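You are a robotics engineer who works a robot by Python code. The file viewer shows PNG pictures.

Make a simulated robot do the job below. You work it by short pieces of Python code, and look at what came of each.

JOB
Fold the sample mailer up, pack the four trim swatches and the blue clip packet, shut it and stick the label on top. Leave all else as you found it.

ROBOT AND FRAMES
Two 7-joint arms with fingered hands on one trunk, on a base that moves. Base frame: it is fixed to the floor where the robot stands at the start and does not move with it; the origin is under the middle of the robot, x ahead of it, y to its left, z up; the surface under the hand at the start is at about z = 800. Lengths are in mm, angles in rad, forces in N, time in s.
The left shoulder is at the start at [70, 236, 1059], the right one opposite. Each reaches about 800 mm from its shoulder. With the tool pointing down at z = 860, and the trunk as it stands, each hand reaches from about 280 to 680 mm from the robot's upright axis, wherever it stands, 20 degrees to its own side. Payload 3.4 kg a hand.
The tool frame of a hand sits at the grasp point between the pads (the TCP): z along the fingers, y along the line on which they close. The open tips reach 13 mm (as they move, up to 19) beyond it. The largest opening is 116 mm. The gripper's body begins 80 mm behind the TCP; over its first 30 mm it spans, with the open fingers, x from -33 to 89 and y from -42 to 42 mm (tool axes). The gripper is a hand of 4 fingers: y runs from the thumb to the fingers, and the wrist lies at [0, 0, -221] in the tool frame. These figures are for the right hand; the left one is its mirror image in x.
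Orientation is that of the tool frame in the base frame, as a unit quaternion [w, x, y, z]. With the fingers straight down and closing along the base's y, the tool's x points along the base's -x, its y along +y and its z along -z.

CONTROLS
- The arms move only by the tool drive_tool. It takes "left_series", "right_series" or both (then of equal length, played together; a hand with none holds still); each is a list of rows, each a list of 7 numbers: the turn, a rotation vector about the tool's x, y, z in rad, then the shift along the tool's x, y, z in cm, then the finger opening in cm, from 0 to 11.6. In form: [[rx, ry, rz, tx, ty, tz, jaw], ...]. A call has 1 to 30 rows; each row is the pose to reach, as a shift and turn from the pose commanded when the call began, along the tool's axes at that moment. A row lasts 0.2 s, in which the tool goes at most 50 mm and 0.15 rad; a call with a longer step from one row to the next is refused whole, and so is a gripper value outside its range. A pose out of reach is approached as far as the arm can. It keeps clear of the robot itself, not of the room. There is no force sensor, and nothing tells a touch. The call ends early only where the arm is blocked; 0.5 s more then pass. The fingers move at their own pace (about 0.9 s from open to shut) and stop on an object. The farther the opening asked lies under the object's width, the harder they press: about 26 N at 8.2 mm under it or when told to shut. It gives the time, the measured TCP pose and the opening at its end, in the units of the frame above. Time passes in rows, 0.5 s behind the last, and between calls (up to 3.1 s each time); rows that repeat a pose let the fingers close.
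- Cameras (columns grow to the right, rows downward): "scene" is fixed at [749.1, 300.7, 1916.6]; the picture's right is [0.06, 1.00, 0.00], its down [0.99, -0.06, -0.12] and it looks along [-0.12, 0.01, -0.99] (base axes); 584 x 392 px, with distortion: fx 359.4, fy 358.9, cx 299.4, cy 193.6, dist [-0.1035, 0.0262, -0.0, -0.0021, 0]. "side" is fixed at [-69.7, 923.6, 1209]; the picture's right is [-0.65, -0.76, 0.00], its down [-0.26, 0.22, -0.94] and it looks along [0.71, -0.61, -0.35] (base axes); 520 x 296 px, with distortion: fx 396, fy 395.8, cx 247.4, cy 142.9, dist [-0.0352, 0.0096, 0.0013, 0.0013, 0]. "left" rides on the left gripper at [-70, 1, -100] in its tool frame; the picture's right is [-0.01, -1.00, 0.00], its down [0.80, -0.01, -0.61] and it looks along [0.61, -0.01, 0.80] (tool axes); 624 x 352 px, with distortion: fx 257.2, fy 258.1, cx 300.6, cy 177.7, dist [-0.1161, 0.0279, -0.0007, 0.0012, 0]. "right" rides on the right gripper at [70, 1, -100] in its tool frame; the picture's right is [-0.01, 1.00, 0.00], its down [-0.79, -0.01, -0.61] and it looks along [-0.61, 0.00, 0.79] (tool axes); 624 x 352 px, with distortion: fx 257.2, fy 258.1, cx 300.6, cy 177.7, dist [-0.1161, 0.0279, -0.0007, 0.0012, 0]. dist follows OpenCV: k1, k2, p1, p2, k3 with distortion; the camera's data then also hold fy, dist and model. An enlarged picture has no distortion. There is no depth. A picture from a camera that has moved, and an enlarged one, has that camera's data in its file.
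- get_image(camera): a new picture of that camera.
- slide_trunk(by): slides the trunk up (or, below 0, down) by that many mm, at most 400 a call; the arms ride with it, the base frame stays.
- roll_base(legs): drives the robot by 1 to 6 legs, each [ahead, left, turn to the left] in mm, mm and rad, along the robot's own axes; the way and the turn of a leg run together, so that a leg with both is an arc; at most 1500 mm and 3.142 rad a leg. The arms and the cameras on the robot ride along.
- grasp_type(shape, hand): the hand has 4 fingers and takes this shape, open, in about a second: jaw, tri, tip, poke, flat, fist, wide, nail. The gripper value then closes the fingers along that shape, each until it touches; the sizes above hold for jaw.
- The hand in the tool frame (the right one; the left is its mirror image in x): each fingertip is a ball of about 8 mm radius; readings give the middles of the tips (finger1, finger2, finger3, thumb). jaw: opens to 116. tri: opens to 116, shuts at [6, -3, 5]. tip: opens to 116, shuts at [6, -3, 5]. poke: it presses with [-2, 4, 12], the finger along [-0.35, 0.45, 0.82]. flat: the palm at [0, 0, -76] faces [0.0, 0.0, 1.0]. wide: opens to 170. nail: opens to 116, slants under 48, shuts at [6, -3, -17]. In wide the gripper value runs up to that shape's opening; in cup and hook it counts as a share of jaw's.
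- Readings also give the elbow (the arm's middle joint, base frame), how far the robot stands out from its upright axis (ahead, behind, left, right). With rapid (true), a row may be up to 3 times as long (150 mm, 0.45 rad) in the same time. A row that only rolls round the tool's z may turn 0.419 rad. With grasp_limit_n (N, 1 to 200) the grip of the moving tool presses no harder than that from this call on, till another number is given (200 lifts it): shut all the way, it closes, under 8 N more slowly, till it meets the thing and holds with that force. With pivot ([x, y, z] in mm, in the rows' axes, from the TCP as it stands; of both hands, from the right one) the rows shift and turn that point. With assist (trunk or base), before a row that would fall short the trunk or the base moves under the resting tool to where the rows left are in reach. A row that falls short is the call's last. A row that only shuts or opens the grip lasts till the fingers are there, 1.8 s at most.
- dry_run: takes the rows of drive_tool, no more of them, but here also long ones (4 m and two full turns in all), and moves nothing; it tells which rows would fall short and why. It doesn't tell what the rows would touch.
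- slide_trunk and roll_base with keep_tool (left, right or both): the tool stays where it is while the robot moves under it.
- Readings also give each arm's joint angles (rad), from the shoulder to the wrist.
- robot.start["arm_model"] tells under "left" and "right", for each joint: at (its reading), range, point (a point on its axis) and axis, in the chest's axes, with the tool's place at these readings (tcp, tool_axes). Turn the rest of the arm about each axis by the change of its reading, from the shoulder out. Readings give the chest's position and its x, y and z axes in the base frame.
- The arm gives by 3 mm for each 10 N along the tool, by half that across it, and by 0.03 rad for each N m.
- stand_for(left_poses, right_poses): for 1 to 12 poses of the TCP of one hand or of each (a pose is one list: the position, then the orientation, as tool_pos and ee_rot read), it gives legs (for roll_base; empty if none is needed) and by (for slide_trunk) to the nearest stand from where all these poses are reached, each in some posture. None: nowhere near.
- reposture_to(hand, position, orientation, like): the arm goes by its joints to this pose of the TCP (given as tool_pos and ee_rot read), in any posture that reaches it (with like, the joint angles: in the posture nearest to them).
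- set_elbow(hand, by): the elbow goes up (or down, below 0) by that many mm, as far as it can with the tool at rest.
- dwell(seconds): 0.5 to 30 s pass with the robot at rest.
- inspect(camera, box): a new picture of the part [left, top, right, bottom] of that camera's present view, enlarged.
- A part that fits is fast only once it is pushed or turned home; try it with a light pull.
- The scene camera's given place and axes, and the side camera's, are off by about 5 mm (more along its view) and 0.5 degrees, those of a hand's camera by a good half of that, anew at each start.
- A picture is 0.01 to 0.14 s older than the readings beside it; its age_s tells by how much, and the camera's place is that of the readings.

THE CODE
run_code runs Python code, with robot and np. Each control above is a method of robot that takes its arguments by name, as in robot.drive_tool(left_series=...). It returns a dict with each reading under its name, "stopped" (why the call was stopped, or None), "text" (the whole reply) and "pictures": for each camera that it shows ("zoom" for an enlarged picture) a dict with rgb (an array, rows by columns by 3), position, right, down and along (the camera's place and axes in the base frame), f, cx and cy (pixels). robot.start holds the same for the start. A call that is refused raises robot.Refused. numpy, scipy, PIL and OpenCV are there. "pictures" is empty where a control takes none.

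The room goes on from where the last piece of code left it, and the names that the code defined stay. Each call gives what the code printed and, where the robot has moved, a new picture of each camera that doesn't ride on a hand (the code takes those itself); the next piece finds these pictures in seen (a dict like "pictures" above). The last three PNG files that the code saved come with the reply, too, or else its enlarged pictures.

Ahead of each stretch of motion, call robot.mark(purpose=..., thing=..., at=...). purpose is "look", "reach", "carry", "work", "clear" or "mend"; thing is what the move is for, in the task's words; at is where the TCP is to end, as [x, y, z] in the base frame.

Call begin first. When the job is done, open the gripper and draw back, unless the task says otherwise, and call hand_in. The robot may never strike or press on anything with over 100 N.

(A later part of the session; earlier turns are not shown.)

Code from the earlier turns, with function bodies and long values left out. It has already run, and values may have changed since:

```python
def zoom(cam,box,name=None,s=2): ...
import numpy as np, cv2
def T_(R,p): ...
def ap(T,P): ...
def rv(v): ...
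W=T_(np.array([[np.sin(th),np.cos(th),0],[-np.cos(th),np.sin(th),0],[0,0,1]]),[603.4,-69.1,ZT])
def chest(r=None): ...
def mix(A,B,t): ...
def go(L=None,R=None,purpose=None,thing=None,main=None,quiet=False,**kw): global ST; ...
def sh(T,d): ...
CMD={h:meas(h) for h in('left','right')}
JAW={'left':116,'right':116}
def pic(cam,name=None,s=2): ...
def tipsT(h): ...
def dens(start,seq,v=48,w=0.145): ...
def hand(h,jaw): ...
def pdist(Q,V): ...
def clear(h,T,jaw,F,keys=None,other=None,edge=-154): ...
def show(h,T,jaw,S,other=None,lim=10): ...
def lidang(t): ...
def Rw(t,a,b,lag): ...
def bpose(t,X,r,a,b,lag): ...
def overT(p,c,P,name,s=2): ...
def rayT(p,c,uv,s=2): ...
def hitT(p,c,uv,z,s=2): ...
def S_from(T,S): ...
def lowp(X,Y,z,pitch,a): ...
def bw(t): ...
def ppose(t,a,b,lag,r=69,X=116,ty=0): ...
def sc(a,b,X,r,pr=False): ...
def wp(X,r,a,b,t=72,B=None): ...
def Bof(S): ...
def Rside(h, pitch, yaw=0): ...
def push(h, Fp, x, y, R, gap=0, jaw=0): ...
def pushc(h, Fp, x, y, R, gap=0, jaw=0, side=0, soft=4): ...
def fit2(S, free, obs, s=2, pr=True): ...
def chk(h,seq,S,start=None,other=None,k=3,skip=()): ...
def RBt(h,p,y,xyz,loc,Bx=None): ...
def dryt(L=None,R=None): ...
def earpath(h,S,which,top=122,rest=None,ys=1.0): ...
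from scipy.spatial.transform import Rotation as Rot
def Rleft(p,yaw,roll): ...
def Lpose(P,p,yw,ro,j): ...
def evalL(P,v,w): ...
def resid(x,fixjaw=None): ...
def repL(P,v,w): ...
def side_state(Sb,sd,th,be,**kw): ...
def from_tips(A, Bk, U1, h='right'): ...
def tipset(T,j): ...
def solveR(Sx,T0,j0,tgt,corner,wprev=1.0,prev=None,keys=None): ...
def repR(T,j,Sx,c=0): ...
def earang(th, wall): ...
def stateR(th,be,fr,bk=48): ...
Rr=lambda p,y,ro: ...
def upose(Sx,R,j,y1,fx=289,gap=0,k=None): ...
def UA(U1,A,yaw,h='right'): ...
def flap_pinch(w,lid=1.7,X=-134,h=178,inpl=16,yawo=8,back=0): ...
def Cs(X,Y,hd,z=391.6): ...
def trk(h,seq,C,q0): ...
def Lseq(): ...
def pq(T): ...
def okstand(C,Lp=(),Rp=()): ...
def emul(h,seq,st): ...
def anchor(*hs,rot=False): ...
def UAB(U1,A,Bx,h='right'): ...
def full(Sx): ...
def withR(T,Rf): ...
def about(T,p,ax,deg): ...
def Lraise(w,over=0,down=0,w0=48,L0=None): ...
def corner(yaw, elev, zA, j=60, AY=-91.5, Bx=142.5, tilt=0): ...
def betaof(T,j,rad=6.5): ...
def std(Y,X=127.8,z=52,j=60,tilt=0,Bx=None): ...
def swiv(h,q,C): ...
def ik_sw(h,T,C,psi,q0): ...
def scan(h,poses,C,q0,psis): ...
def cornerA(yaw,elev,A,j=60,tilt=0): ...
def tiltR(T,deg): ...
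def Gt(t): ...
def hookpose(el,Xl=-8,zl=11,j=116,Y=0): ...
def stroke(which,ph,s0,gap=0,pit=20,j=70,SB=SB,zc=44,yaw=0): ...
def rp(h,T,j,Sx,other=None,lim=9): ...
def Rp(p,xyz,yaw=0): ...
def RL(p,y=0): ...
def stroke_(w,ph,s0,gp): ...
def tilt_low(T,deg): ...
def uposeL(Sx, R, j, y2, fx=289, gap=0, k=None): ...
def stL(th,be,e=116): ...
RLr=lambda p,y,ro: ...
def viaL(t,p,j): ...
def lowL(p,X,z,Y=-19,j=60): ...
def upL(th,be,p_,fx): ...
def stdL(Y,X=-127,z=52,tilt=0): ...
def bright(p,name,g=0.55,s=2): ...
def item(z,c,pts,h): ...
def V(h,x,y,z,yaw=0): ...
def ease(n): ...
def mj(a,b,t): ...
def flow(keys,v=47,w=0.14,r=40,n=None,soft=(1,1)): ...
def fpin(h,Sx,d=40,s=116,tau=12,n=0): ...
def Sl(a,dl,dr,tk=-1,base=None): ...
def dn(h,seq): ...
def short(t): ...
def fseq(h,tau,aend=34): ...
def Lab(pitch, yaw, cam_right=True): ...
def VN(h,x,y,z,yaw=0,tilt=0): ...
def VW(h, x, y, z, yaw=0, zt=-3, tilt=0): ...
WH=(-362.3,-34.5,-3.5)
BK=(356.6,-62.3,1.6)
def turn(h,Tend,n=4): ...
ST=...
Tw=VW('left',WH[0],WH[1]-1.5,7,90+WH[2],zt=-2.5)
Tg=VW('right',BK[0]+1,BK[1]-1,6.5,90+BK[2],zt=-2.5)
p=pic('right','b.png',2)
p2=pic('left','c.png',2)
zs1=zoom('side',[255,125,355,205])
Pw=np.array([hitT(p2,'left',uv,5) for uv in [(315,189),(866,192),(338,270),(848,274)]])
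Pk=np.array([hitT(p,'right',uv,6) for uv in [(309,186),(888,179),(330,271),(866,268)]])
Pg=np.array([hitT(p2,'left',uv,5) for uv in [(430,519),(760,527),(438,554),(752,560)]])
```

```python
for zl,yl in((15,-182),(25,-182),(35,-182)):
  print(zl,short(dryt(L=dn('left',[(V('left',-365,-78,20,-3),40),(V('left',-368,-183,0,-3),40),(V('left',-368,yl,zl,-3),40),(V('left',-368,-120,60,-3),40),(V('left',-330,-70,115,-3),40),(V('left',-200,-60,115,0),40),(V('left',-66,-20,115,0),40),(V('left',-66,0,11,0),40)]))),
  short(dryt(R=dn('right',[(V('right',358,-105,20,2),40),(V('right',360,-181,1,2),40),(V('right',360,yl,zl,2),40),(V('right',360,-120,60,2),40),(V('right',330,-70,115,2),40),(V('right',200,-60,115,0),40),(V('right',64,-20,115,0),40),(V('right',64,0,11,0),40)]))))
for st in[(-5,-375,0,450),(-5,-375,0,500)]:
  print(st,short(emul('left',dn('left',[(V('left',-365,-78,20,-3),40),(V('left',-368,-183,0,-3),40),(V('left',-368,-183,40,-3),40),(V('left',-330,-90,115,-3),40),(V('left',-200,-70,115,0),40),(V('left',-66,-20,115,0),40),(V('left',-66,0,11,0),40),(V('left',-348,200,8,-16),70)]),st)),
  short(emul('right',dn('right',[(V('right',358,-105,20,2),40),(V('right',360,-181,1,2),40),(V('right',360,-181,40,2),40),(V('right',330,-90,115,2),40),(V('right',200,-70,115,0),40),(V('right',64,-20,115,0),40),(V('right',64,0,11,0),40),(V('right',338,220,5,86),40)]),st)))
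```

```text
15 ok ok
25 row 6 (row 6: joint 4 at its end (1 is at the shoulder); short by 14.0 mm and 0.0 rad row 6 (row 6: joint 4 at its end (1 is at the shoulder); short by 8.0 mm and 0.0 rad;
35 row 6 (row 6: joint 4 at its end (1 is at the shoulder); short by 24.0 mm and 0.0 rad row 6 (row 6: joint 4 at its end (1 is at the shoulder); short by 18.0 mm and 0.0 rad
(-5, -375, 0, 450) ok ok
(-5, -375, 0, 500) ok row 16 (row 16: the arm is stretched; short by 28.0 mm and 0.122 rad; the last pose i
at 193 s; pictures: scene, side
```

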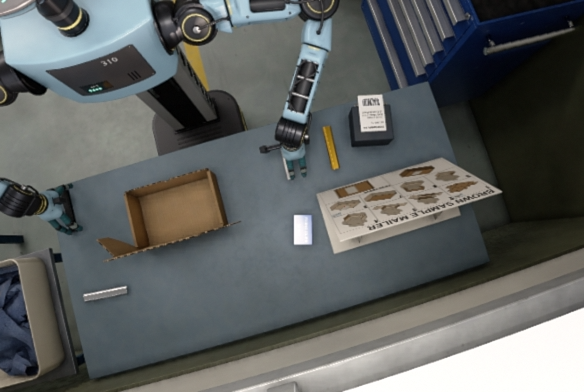

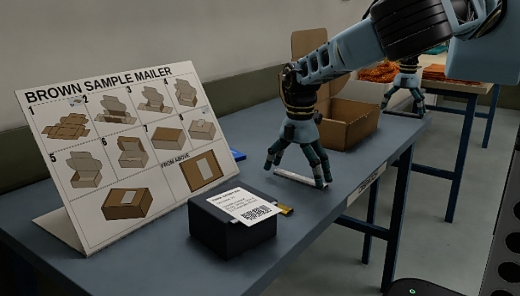

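```python
def trunk(by,purpose,thing):
    global ST
    C0=chest();robot.mark(purpose=purpose,thing=thing,at=[float(x) for x in ap(W,CMD['left'][:3,3]+[0,0,by])])
    ST=robot.slide_trunk(by=by);C1=chest();print(ST['stopped'],C1[:3,3].round(1))
    for h in CMD: CMD[h]=sh(CMD[h],[0,0,C1[2,3]-C0[2,3]])
    anchor('left','right')
JAW['left']=JAW['right']=128
trunk(35,'mend','grip on the trim swatches')
for h in('left','right'):
    ST=robot.grasp_type(shape='jaw',hand=h);JAW[h]=116
def roll_to(h,R,j0,j1,n=4):
    T0=CMD[h];a=Rot.from_matrix(T0[:3,:3].T@R).as_rotvec()[2]
    return [(T0@T_(Rot.from_rotvec([0,0,a*k/n]).as_matrix(),[0,0,0]),j0+(j1-j0)*k/n) for k in range(1,n+1)]
Tw=V('left',-366.2,-76.5,3,-3.6);Tg=V('right',358.3,-105,4.5,1.7)
Lq=roll_to('left',Tw[:3,:3],116,38);Rq=roll_to('right',Tg[:3,:3],116,38)
Lq+=flow([Lq[-1],(sh(Tw,[0,0,28]),38),(Tw,38)],r=[0,14,0],v=36,soft=(0,1),n=4)
Rq+=flow([Rq[-1],(sh(Tg,[0,0,28]),38),(Tg,38)],r=[0,14,0],v=36,soft=(0,1),n=4)
t=dryt(L=Lq,R=Rq);print(t,len(Lq),len(Rq))
if t.startswith('every'):
    go(L=Lq+[(Tw,0)],R=Rq+[(Tg,0)],purpose='reach',thing='white and black trim swatches',main='right',grasp_limit_n=4)
    print(tipsT('left').round(1),tipsT('right').round(1))
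    p=pic('right','b.png',2);p2=pic('left','c.png',2);zs1=zoom('side',[270,150,340,200]);bright(zs1,'a.png',0.7)
```

```text
None [  -5.6 -376.5  425.8]
left anchored by [-0.7 -0.3 -0.8]
right anchored by [-0.7  1.6 -0.7]
every row is in reach 8 8
t 198.4 rows 9
left at [-365.2  -75.5   13.1] off [1.  1.  5.1] 0.009 gap 23.9 q [ 0.49  1.55 -1.18  2.15  1.13 -1.02 -0.92] tips [[-19, 21, 5], [20, 20, 5], [19, -19, 4], [-19, -20, 4]]
right at [ 361.1 -105.9   13. ] off [ 2.8 -0.9  3.5] 0.008 gap 20.6 q [ 0.49  1.65 -1.27  2.24 -2.07  0.94  2.31] tips [[18, 19, 5], [-19, 19, 4], [-19, -18, 6], [17, -20, 5]]
[[-345.9  -95.4    8.2]
 [-343.6  -57.4    7.9]
 [-383.3  -54.9    9. ]
 [-386.9  -92.7    8.5]] [[ 342.9 -125.     7.7]
 [ 341.5  -87.7    8.7]
 [ 379.   -86.4    7.6]
 [ 381.7 -122.6    7.8]]
at 198 s; pictures: scene, side, b.png, c.png, a.png
```

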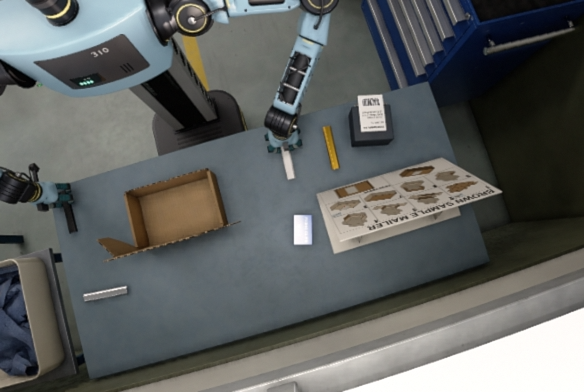

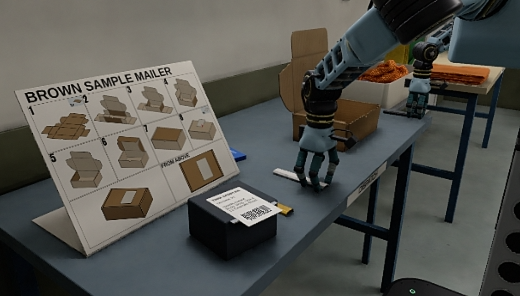

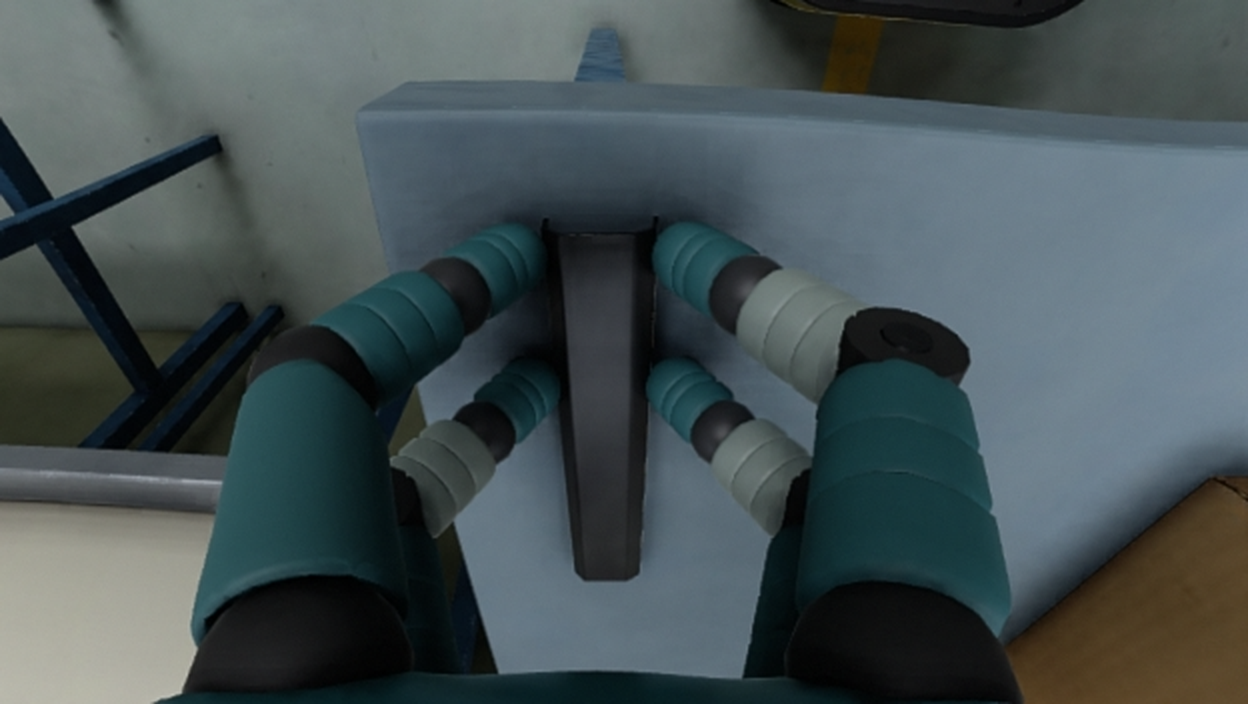

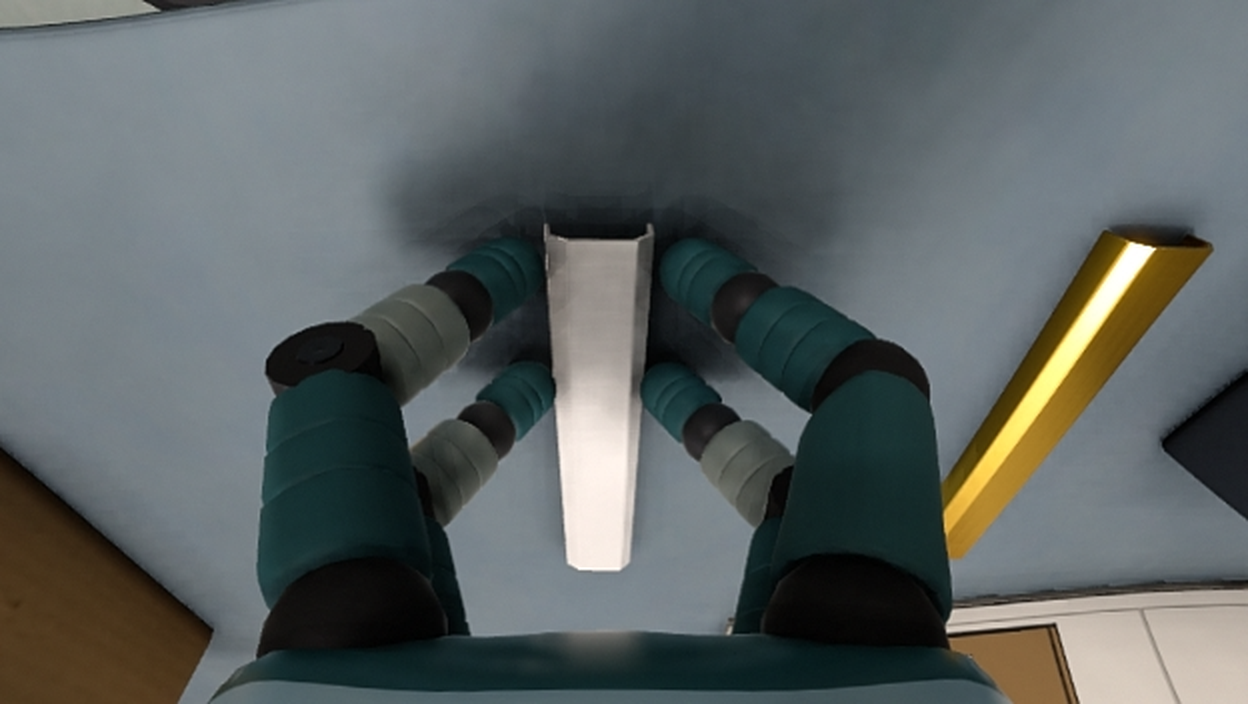

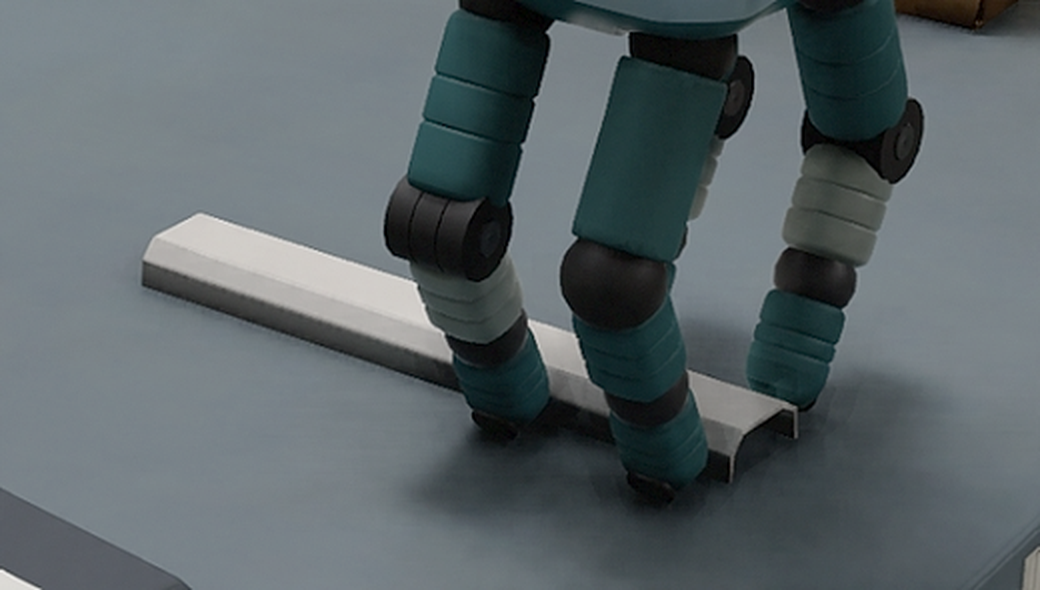

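```python
Tw1=V('left',-365.8,-76.5,6.5,-3.6);Tg1=V('right',358.8,-105,6.5,1.7)
Tw2=V('left',-372.5,-183.5,6.5,-3.6);Tg2=V('right',361,-181.5,6.5,1.7)
e=ease(5)
go(L=[(Tw1,0)]+[(mix(Tw1,Tw2,t),0) for t in e],R=[(Tg1,0)]+[(mix(Tg1,Tg2,t),0) for t in e],purpose='work',thing='white and black trim swatches, to the table edge',main='right')
print(tipsT('left').round(1),tipsT('right').round(1))
p=pic('right','b.png',2);p2=pic('left','c.png',2);zs1=zoom('side',[290,155,380,215]);bright(zs1,'a.png',0.7)
```

```text
t 200.3 rows 6
left at [-373.5 -182.7   13.8] off [-1.   0.8  2.3] 0.011 gap 18.5 q [ 0.34  1.84 -1.36  2.4   0.86 -0.73 -0.71] tips [[-19, 13, 3], [20, 13, 3], [19, -13, 4], [-19, -14, 3]]
right at [ 361.2 -181.5   11.7] off [ 0.2 -0.   0.2] 0.008 gap 18.0 q [ 0.39  1.83 -1.41  2.41 -2.3   0.75  2.47] tips [[20, 13, 2], [-18, 14, 2], [-18, -15, 4], [18, -14, 4]]
[[-362.  -202.8   10.5]
 [-359.2 -163.9   11.2]
 [-385.3 -162.9   10.3]
 [-388.6 -200.5   10.2]] [[ 348.5 -201.4    9.3]
 [ 346.3 -163.5    9.3]
 [ 375.3 -162.8    8.1]
 [ 375.7 -199.     8.1]]
at 203 s; pictures: scene, side, b.png, c.png, a.png
```

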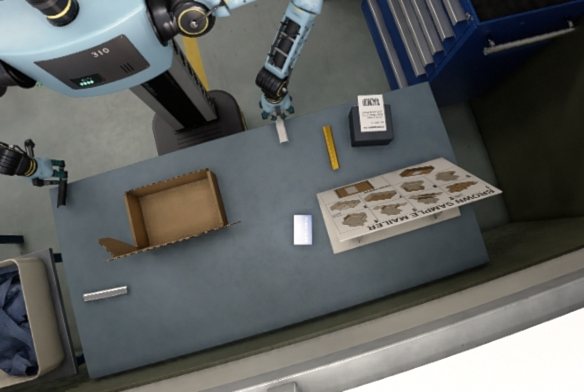

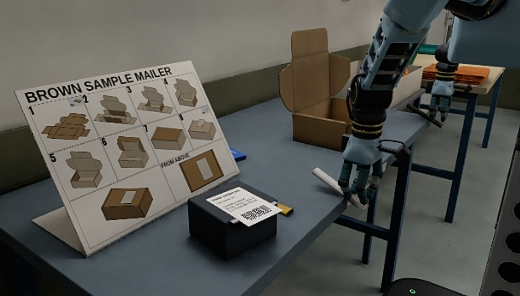

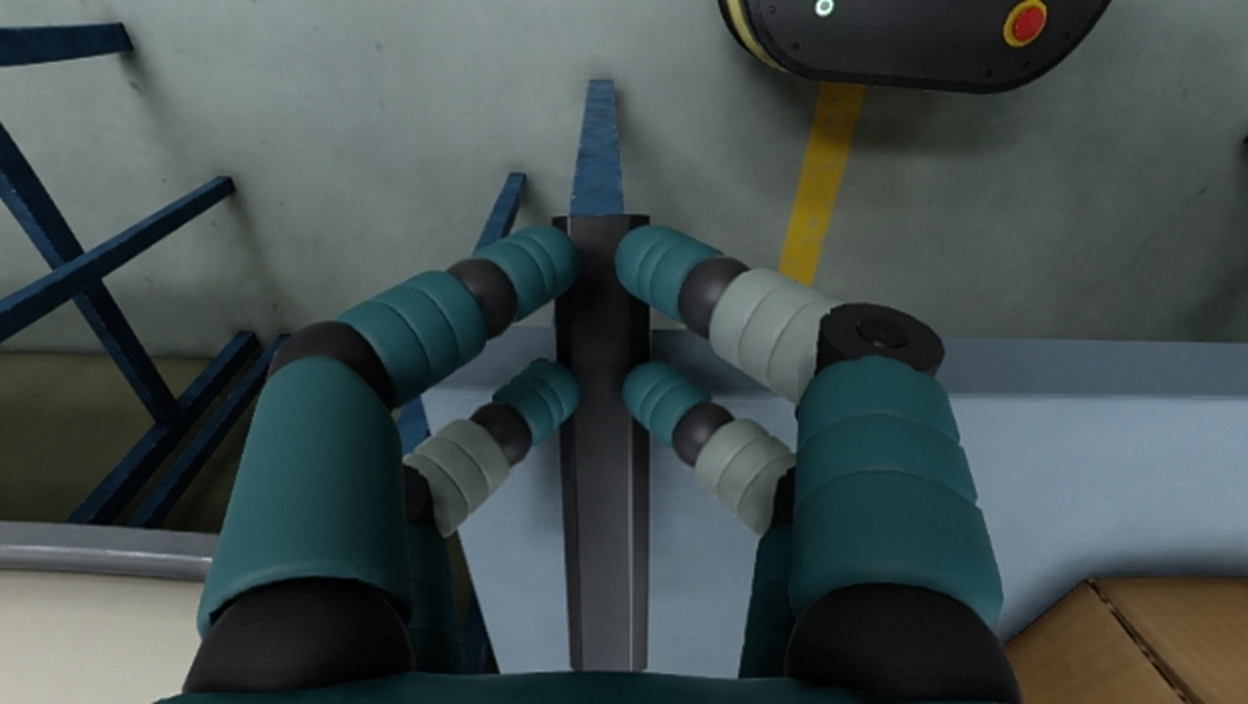

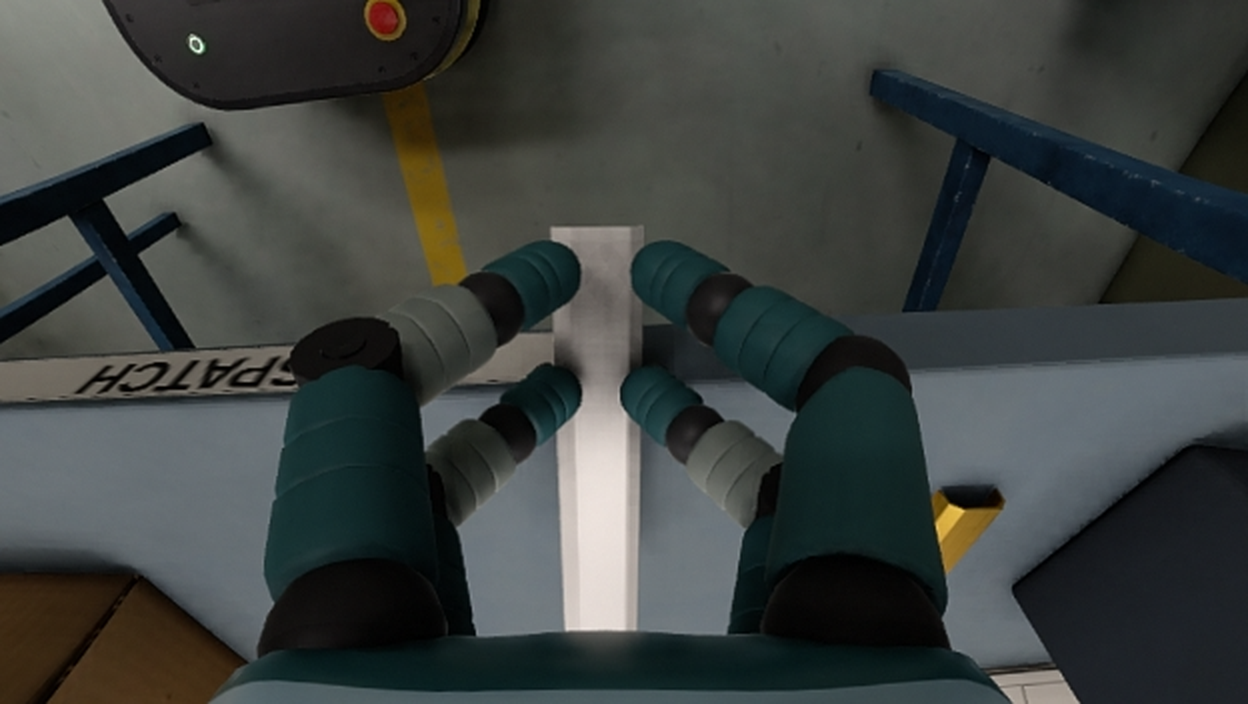

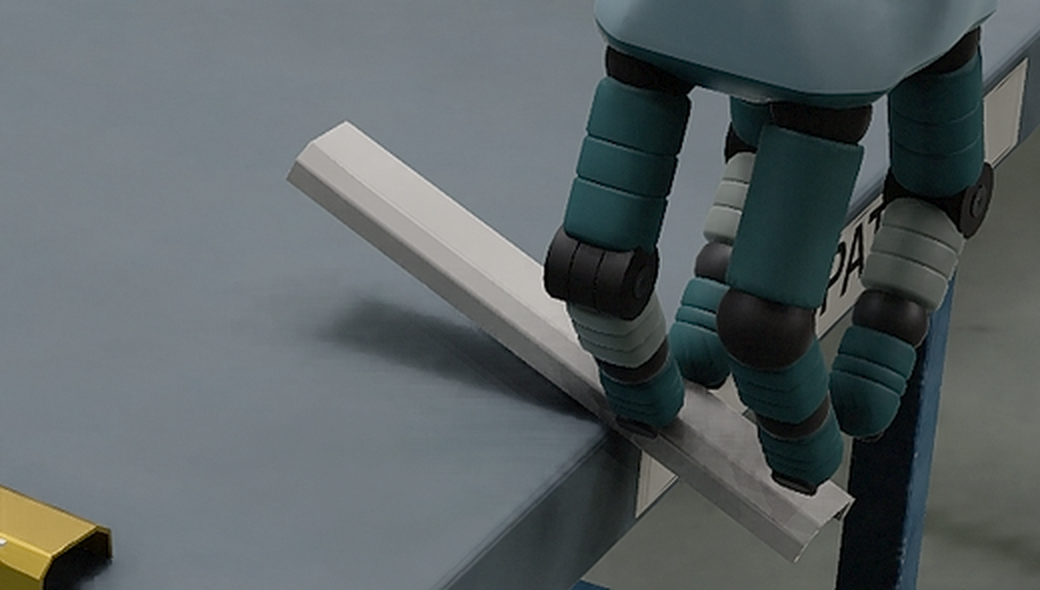

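```python
zs_=(2.5,5,7.5,10)
go(L=[(sh(Tw2,[0,0.3*z,z]),0) for z in zs_]+[(sh(Tw2,[0,3,10]),36)],R=[(sh(Tg2,[0,0.3*z,z]),0) for z in zs_]+[(sh(Tg2,[0,3,10]),36)],purpose='mend',thing='white and black trim swatches',main='right')
p=pic('right','b.png',2);p2=pic('left','c.png',2);zs1=zoom('side',[290,155,380,215]);bright(zs1,'a.png',0.7)
```

```text
t 205.7 rows 5
left at [-373.4 -179.2   21.9] off [-0.9  1.3  0.4] 0.008 gap 35.2 q [ 0.35  1.86 -1.34  2.42  0.9  -0.74 -0.74] tips [[-19, 26, 5], [19, 26, 5], [18, -25, 5], [-19, -25, 4]]
right at [ 363.  -177.4   21.9] off [2.  1.1 0.4] 0.005 gap 35.2 q [ 0.4   1.86 -1.39  2.42 -2.24  0.76  2.44] tips [[19, 25, 6], [-19, 26, 5], [-19, -24, 5], [18, -26, 4]]
at 206 s; pictures: scene, side, b.png, c.png, a.png
```

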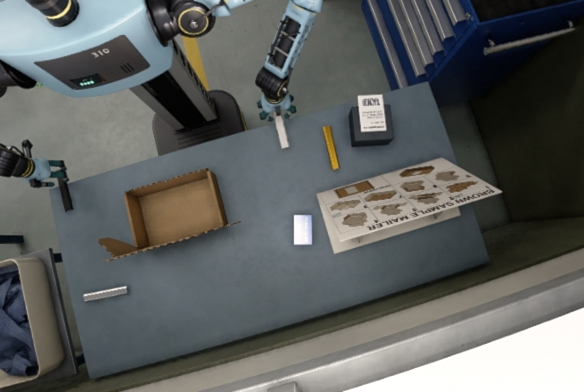

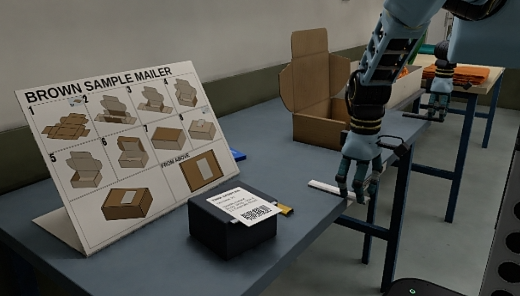

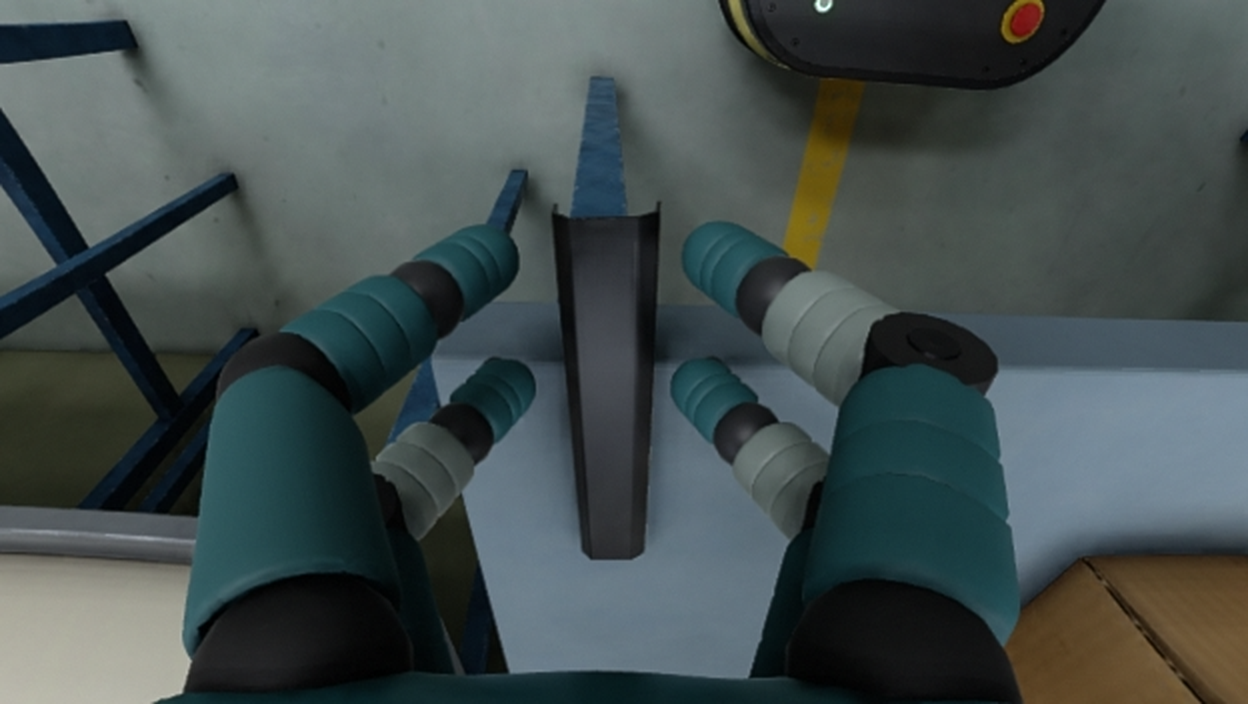

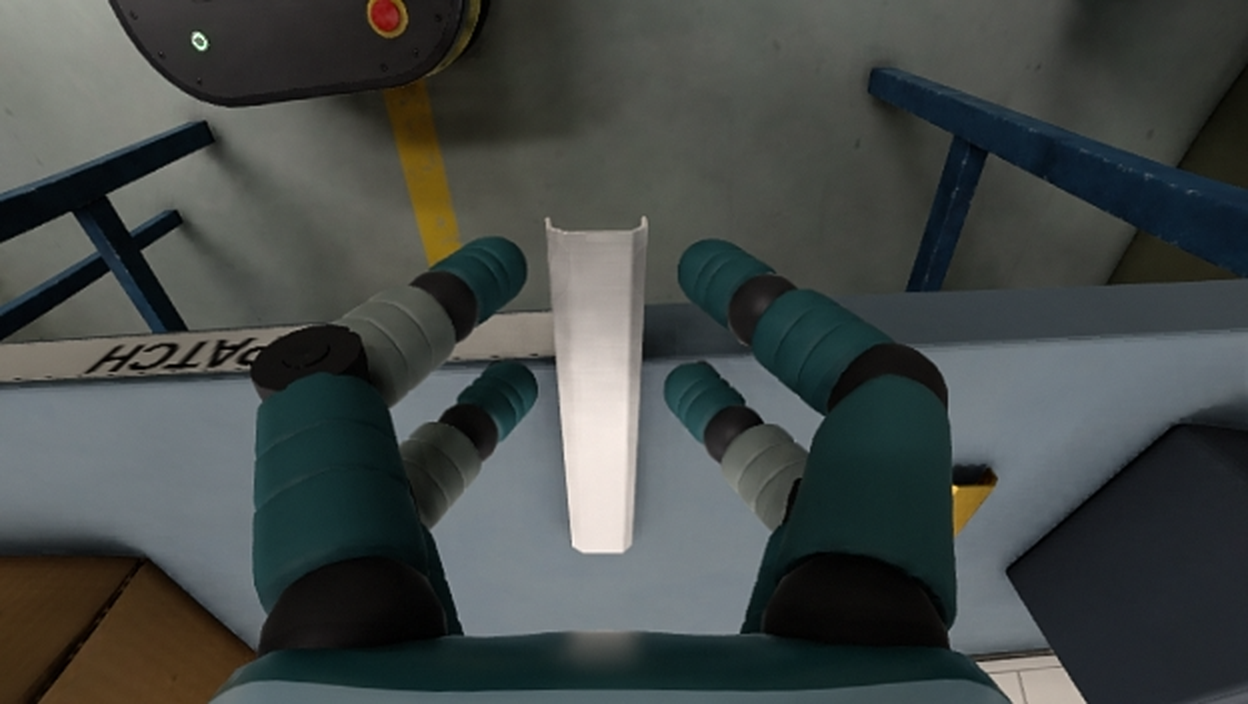

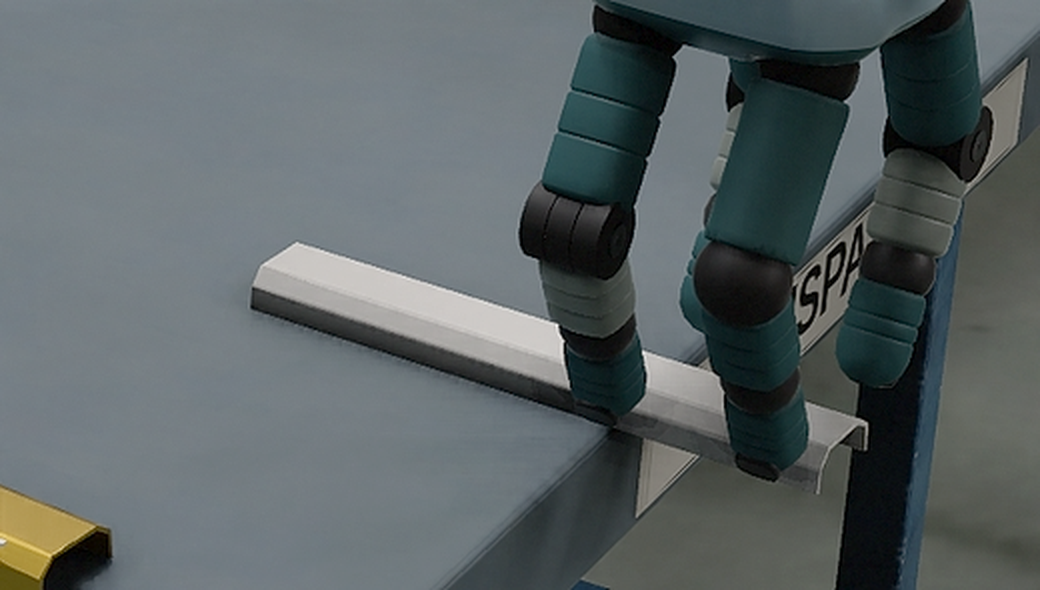

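```python
a=np.array([hitT(p2,'left',uv,0) for uv in [(547,218),(646,216),(540,358),(660,355)]]);b=np.array([hitT(p2,'left',uv,6) for uv in [(571,547),(632,546)]]);print(a.round(1),b.round(1))
c=np.array([hitT(p,'right',uv,0) for uv in [(555,204),(659,202),(545,361),(665,362)]]);d=np.array([hitT(p,'right',uv,6) for uv in [(582,553),(644,552)]]);print(c.round(1),d.round(1))
def endgrip(h,a,b,z=3):
    e=a[:2,:2].mean(0);ed=a[2:,1].mean();u=b[:,:2].mean(0)-e;u/=np.linalg.norm(u);over=(ed-e[1])/u[1]
    s_=min(29,over-27);q=e+u*s_;yaw=np.degrees(np.arctan2(-u[0],u[1]));print(h,'overhang',over.round(1),'s',round(s_,1),q.round(1),yaw.round(1))
    return V(h,q[0],q[1],z,yaw)
Tw=endgrip('left',a,b);Tg=endgrip('right',c,d)
```

```text
[[-358.8 -202.9    0. ]
 [-384.1 -202.     0. ]
 [-351.2 -158.     0. ]
 [-388.1 -157.1   -0. ]] [[-351.9  -62.3    6. ]
 [-377.4  -61.8    6. ]]
[[ 374.7 -203.3    0. ]
 [ 349.7 -204.4    0. ]
 [ 379.2 -155.4    0. ]
 [ 343.7 -155.9    0. ]] [[368.4 -62.3   6. ]
 [343.5 -63.8   6. ]]
left overhang 45.0 s 18.0 [-370.5 -184.5] -2.8
right overhang 48.3 s 21.3 [ 361.2 -182.6] 2.5
at 206 s; pictures: none, as the robot has not moved
```

```python
def along(T,d,dz=0):
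    u=T[:3,0]*np.sign(T[1,0]);return sh(T,u*d+[0,0,dz])
TwA=along(Tw,10-18.0);TgA=along(Tg,10-21.3)
go(L=[(along(TwA,0,9),34),(TwA,34),(TwA,18)],R=[(along(TgA,0,9),34),(TgA,34),(TgA,18)],purpose='work',thing='white and black trim swatches, to the table edge',main='right',grasp_limit_n=4)
ok=all(17<ST[h+'_finger_gap']<27 for h in('left','right'))
p=pic('right','b.png',2);p2=pic('left','c.png',2);zs1=zoom('side',[290,155,380,215]);bright(zs1,'a.png',0.7)
print(tipsT('left').round(1),tipsT('right').round(1))
```

```text
t 208.0 rows 3
left at [-372.4 -191.8    6.9] off [-1.5  0.7 -1.1] 0.009 gap 21.6 q [ 0.33  1.84 -1.39  2.41  0.8  -0.72 -0.66] tips [[-19, 12, 3], [19, 19, 4], [19, -19, 4], [-19, -16, 2]]
right at [ 364.1 -192.8    8.9] off [2.3 1.  0.9] 0.008 gap 20.4 q [ 0.38  1.85 -1.45  2.41 -2.35  0.72  2.48] tips [[19, 12, 3], [-19, 20, 5], [-19, -18, 5], [18, -15, 3]]
[[-362.  -211.6    3.7]
 [-352.5 -173.5    3.3]
 [-390.6 -171.7    2.6]
 [-389.7 -210.     4.5]] [[ 352.7 -212.8    5.9]
 [ 343.7 -174.6    4.3]
 [ 380.9 -173.     4.5]
 [ 380.3 -209.9    5.8]]
at 208 s; pictures: scene, side, b.png, c.png, a.png
```

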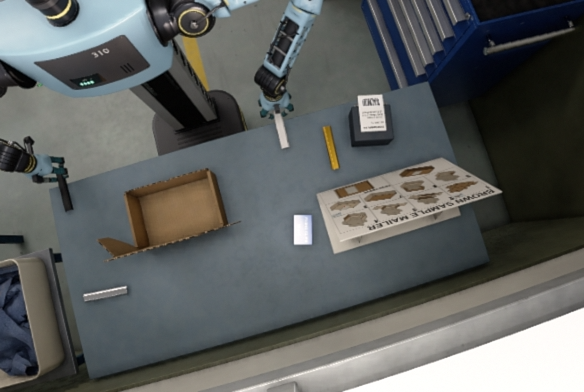

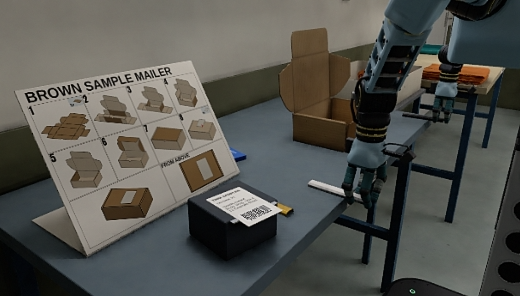

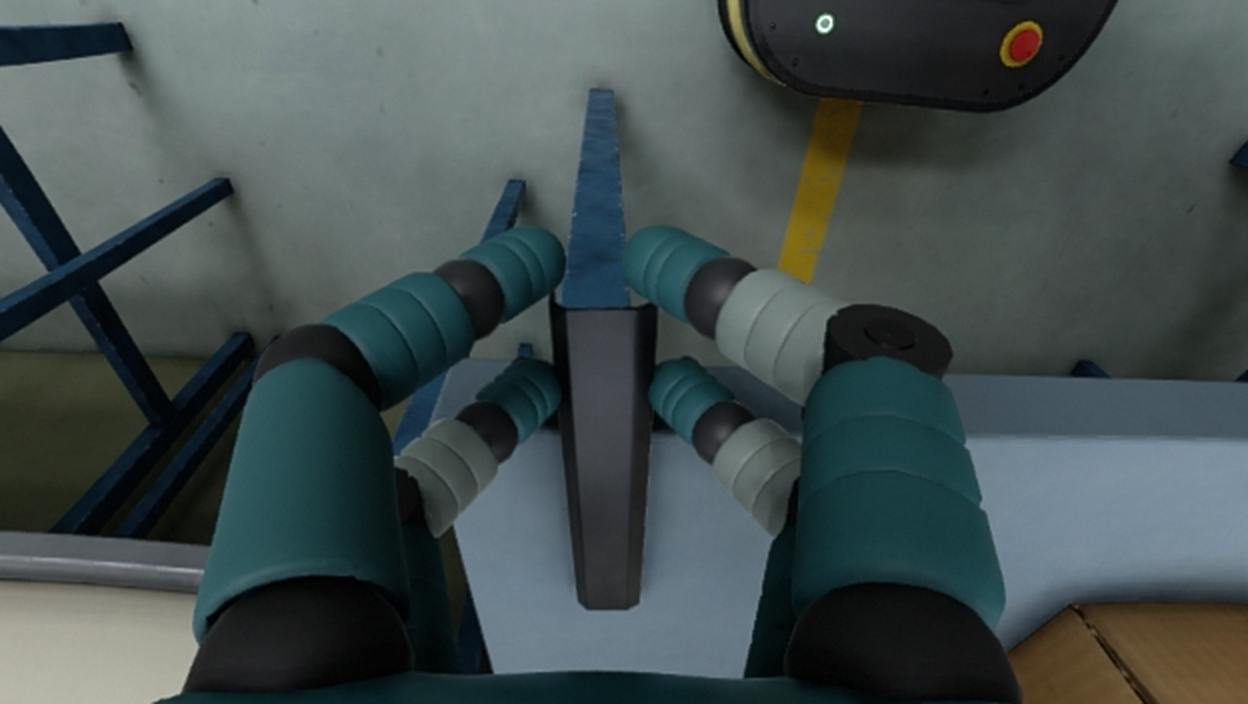

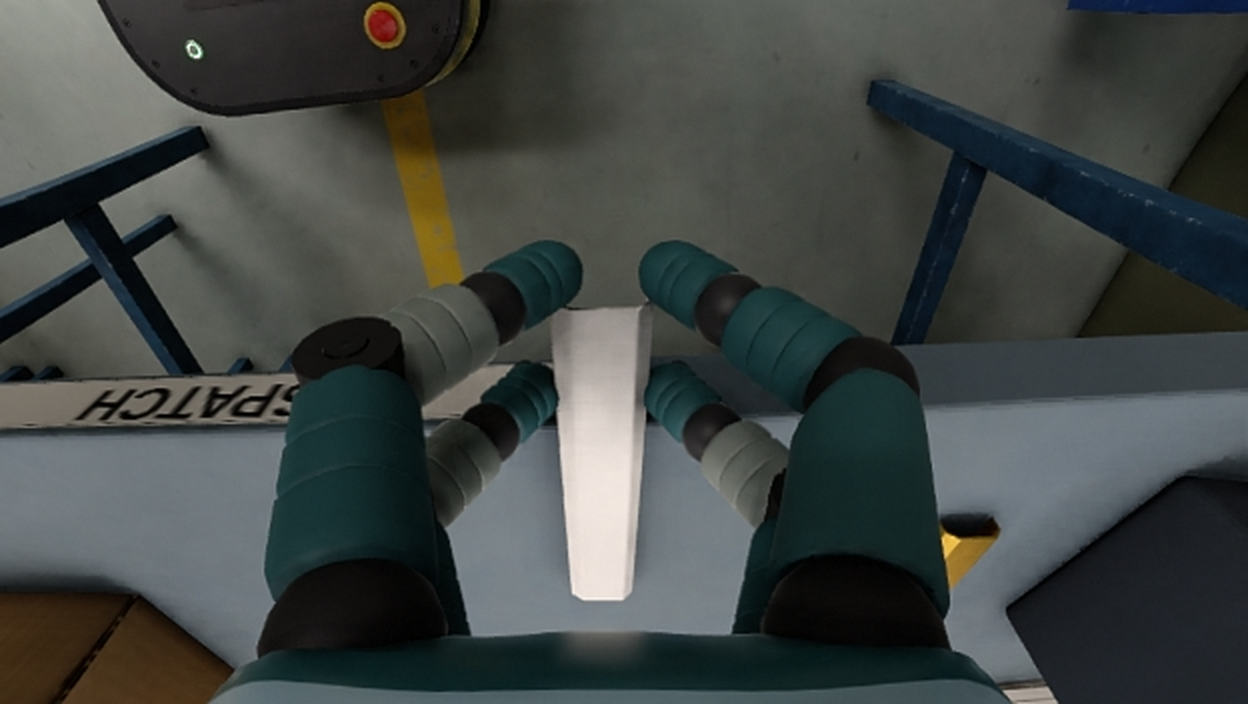

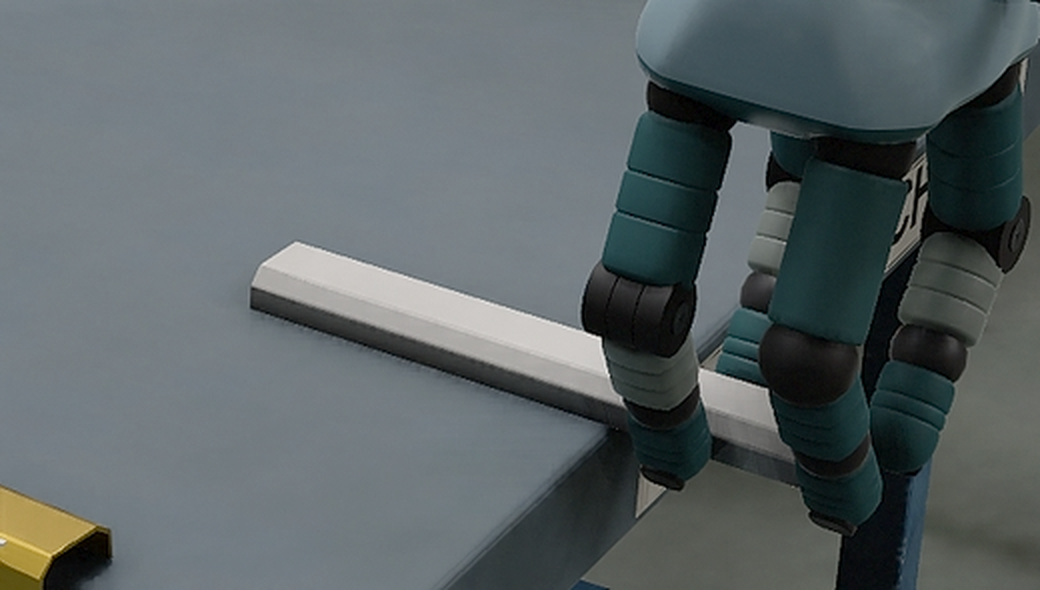

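```python
TwB=along(TwA,-10);TgB=along(TgA,-7,-1)
TwC=sh(along(TwB,17.5,-0.5),[0.8,0,0]);TgC=sh(along(TgB,17.5,-1),[-1.2,0,0])
Lq=[(mix(TwA,TwB,0.6),18),(TwB,18),(TwB,18),(TwB,33)];Rq=[(mix(TgA,TgB,0.6),18),(TgB,18),(TgB,18),(TgB,33)]
t=dryt(L=Lq,R=Rq);print(t)
if t.startswith('every'):
    go(L=Lq,R=Rq,purpose='work',thing='white and black trim swatches, to the table edge',main='right')
    if min(ST['left_finger_gap'],ST['right_finger_gap'])>29:
        go(L=[(mix(TwB,TwC,0.6),33),(TwC,33),(TwC,0)],R=[(mix(TgB,TgC,0.6),33),(TgC,33),(TgC,0)],purpose='reach',thing='white and black trim swatches',main='right')
    p=pic('right','b.png',2);p2=pic('left','c.png',2);zs1=zoom('side',[290,155,380,215]);bright(zs1,'a.png',0.7)
    print(tipsT('left').round(1),tipsT('right').round(1))
```

```text
every row is in reach
t 209.5 rows 4
left at [-371.9 -202.6    8.5] off [-0.5 -0.1  0.5] 0.01 gap 33.6 q [ 0.36  1.86 -1.45  2.43  0.77 -0.71 -0.65] tips [[-19, 25, 5], [20, 25, 4], [19, -24, 5], [-19, -24, 3]]
right at [ 363.3 -201.5    7.6] off [ 1.3 -0.6  0.6] 0.007 gap 33.4 q [ 0.37  1.87 -1.47  2.43 -2.38  0.7   2.5 ] tips [[19, 24, 5], [-19, 24, 6], [-19, -25, 5], [18, -25, 5]]
t 211.5 rows 3
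left at [-371.2 -183.6    7.6] off [-1.4  1.4  0.1] 0.009 gap 24.0 q [ 0.38  1.82 -1.4   2.4   0.84 -0.75 -0.69] tips [[-18, 19, 5], [18, 19, 4], [18, -18, 6], [-19, -19, 4]]
right at [ 360.1 -182.4    6.2] off [0.  1.  0.2] 0.008 gap 24.0 q [ 0.39  1.83 -1.42  2.4  -2.31  0.75  2.46] tips [[19, 19, 4], [-19, 18, 5], [-19, -19, 5], [18, -19, 4]]
[[-353.2 -202.9    2.4]
 [-350.8 -166.2    3.8]
 [-388.5 -164.1    2.2]
 [-391.  -201.2    3.5]] [[ 342.3 -201.9    2.5]
 [ 340.7 -164.3    1.4]
 [ 378.3 -162.3    1.1]
 [ 380.  -199.7    2.5]]
at 212 s; pictures: scene, side, b.png, c.png, a.png
```

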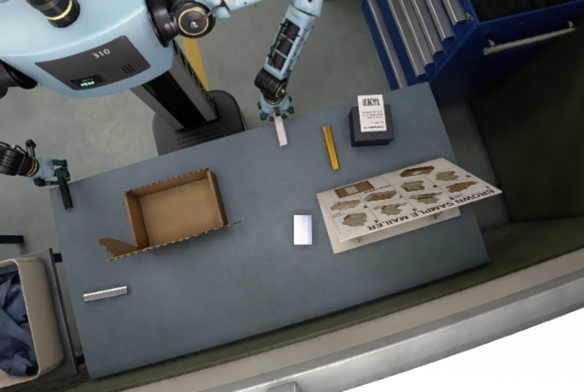

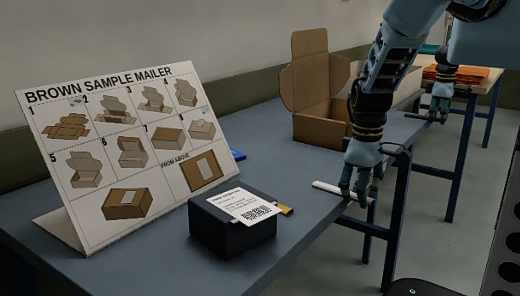

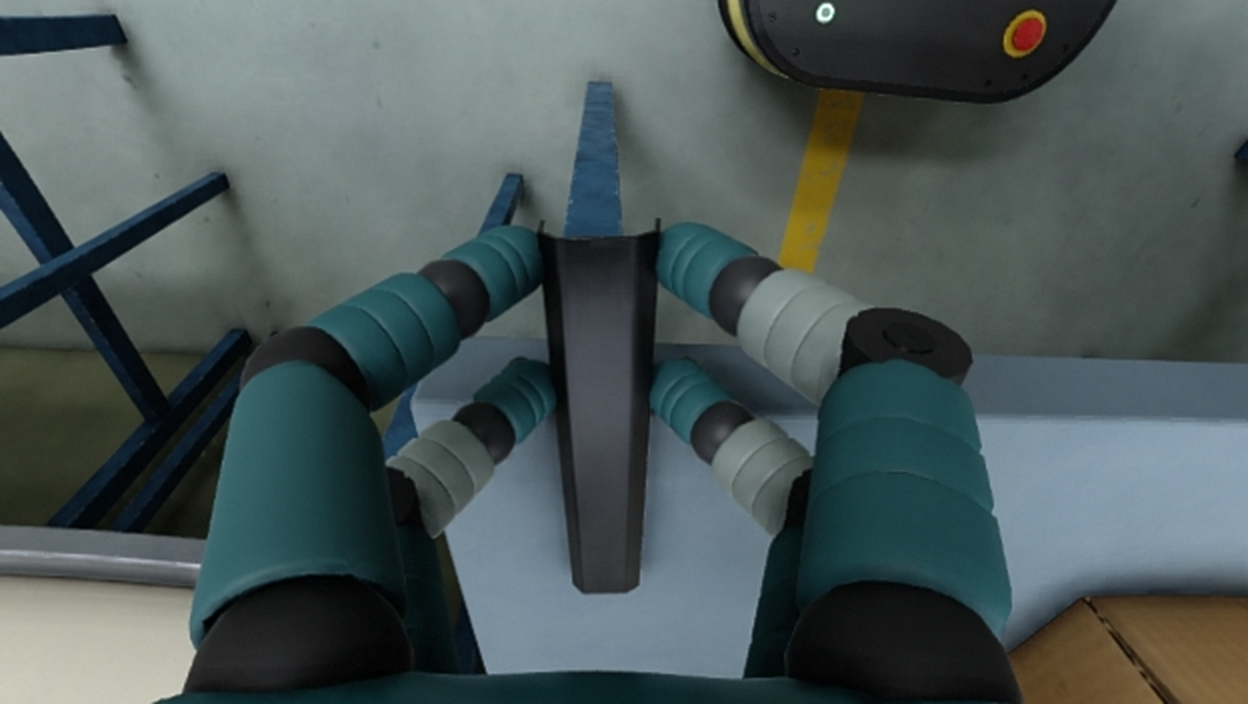

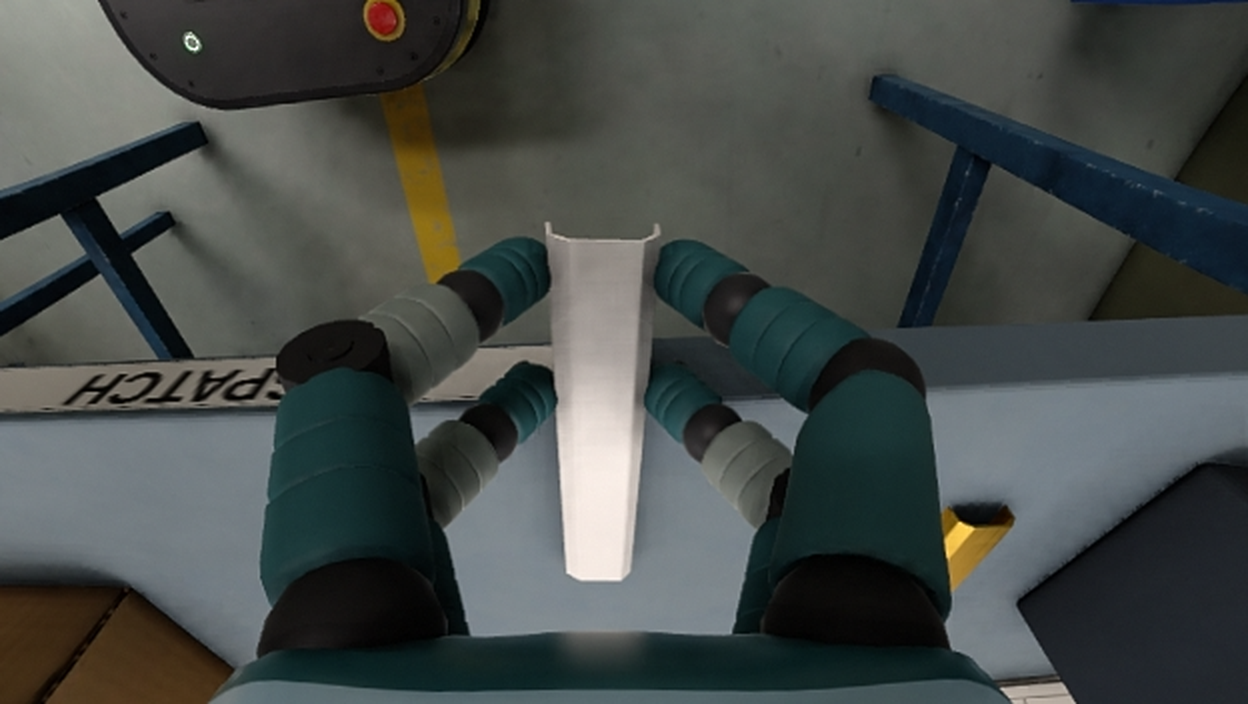

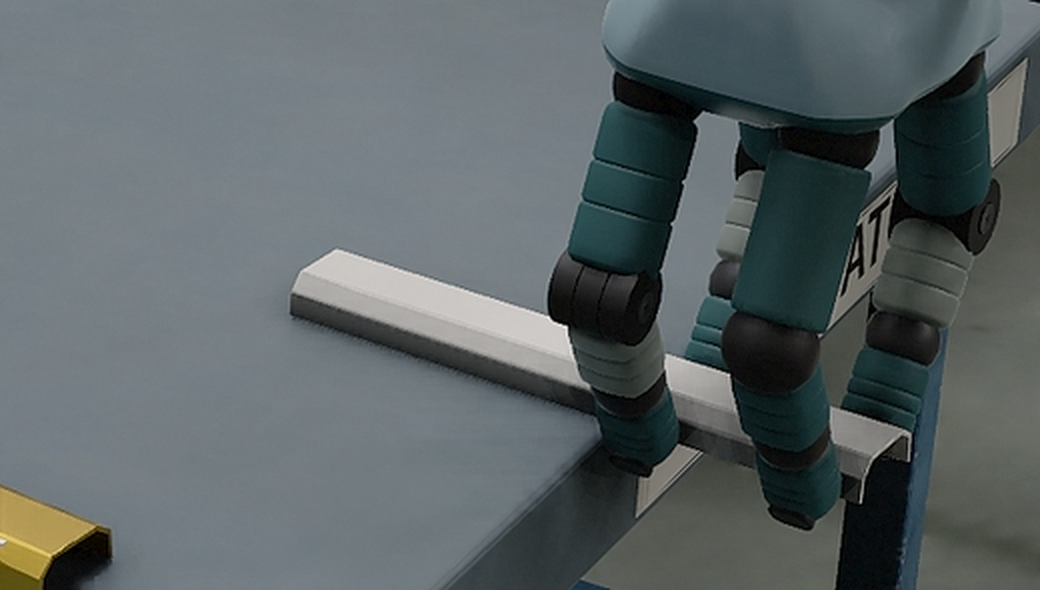

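```python
Lq=[(sh(TwC,[0,0,6]),0),(sh(TwC,[0,2,15]),0),(sh(TwC,[6,26,21]),0),(sh(TwC,[14,58,24]),0),(sh(TwC,[18,72,25]),0)]
Rq=[(sh(TgC,[0,0,6]),0),(sh(TgC,[0,2,16]),0),(sh(TgC,[-6,26,22]),0),(sh(TgC,[-14,58,25]),0),(sh(TgC,[-18,72,26]),0)]
go(L=Lq,R=Rq,purpose='carry',thing='white and black trim swatches',main='right')
p=pic('right','b.png',2);p2=pic('left','c.png',2);zs1=zoom('side',[265,135,355,195]);bright(zs1,'a.png',0.7)
```

```text
t 213.0 rows 5
left at [-351.3 -111.5   31.1] off [ 0.4  1.5 -1.4] 0.008 gap 24.0 q [ 0.46  1.68 -1.19  2.34  1.08 -0.99 -0.8 ] tips [[-18, 19, 5], [18, 19, 4], [18, -18, 6], [-19, -19, 4]]
right at [ 341.7 -112.1   32.6] off [-0.4 -0.7  0.6] 0.006 gap 24.1 q [ 0.48  1.68 -1.22  2.34 -2.06  0.99  2.35] tips [[19, 19, 4], [-18, 19, 4], [-19, -19, 5], [18, -19, 4]]
at 213 s; pictures: scene, side, b.png, c.png, a.png
```

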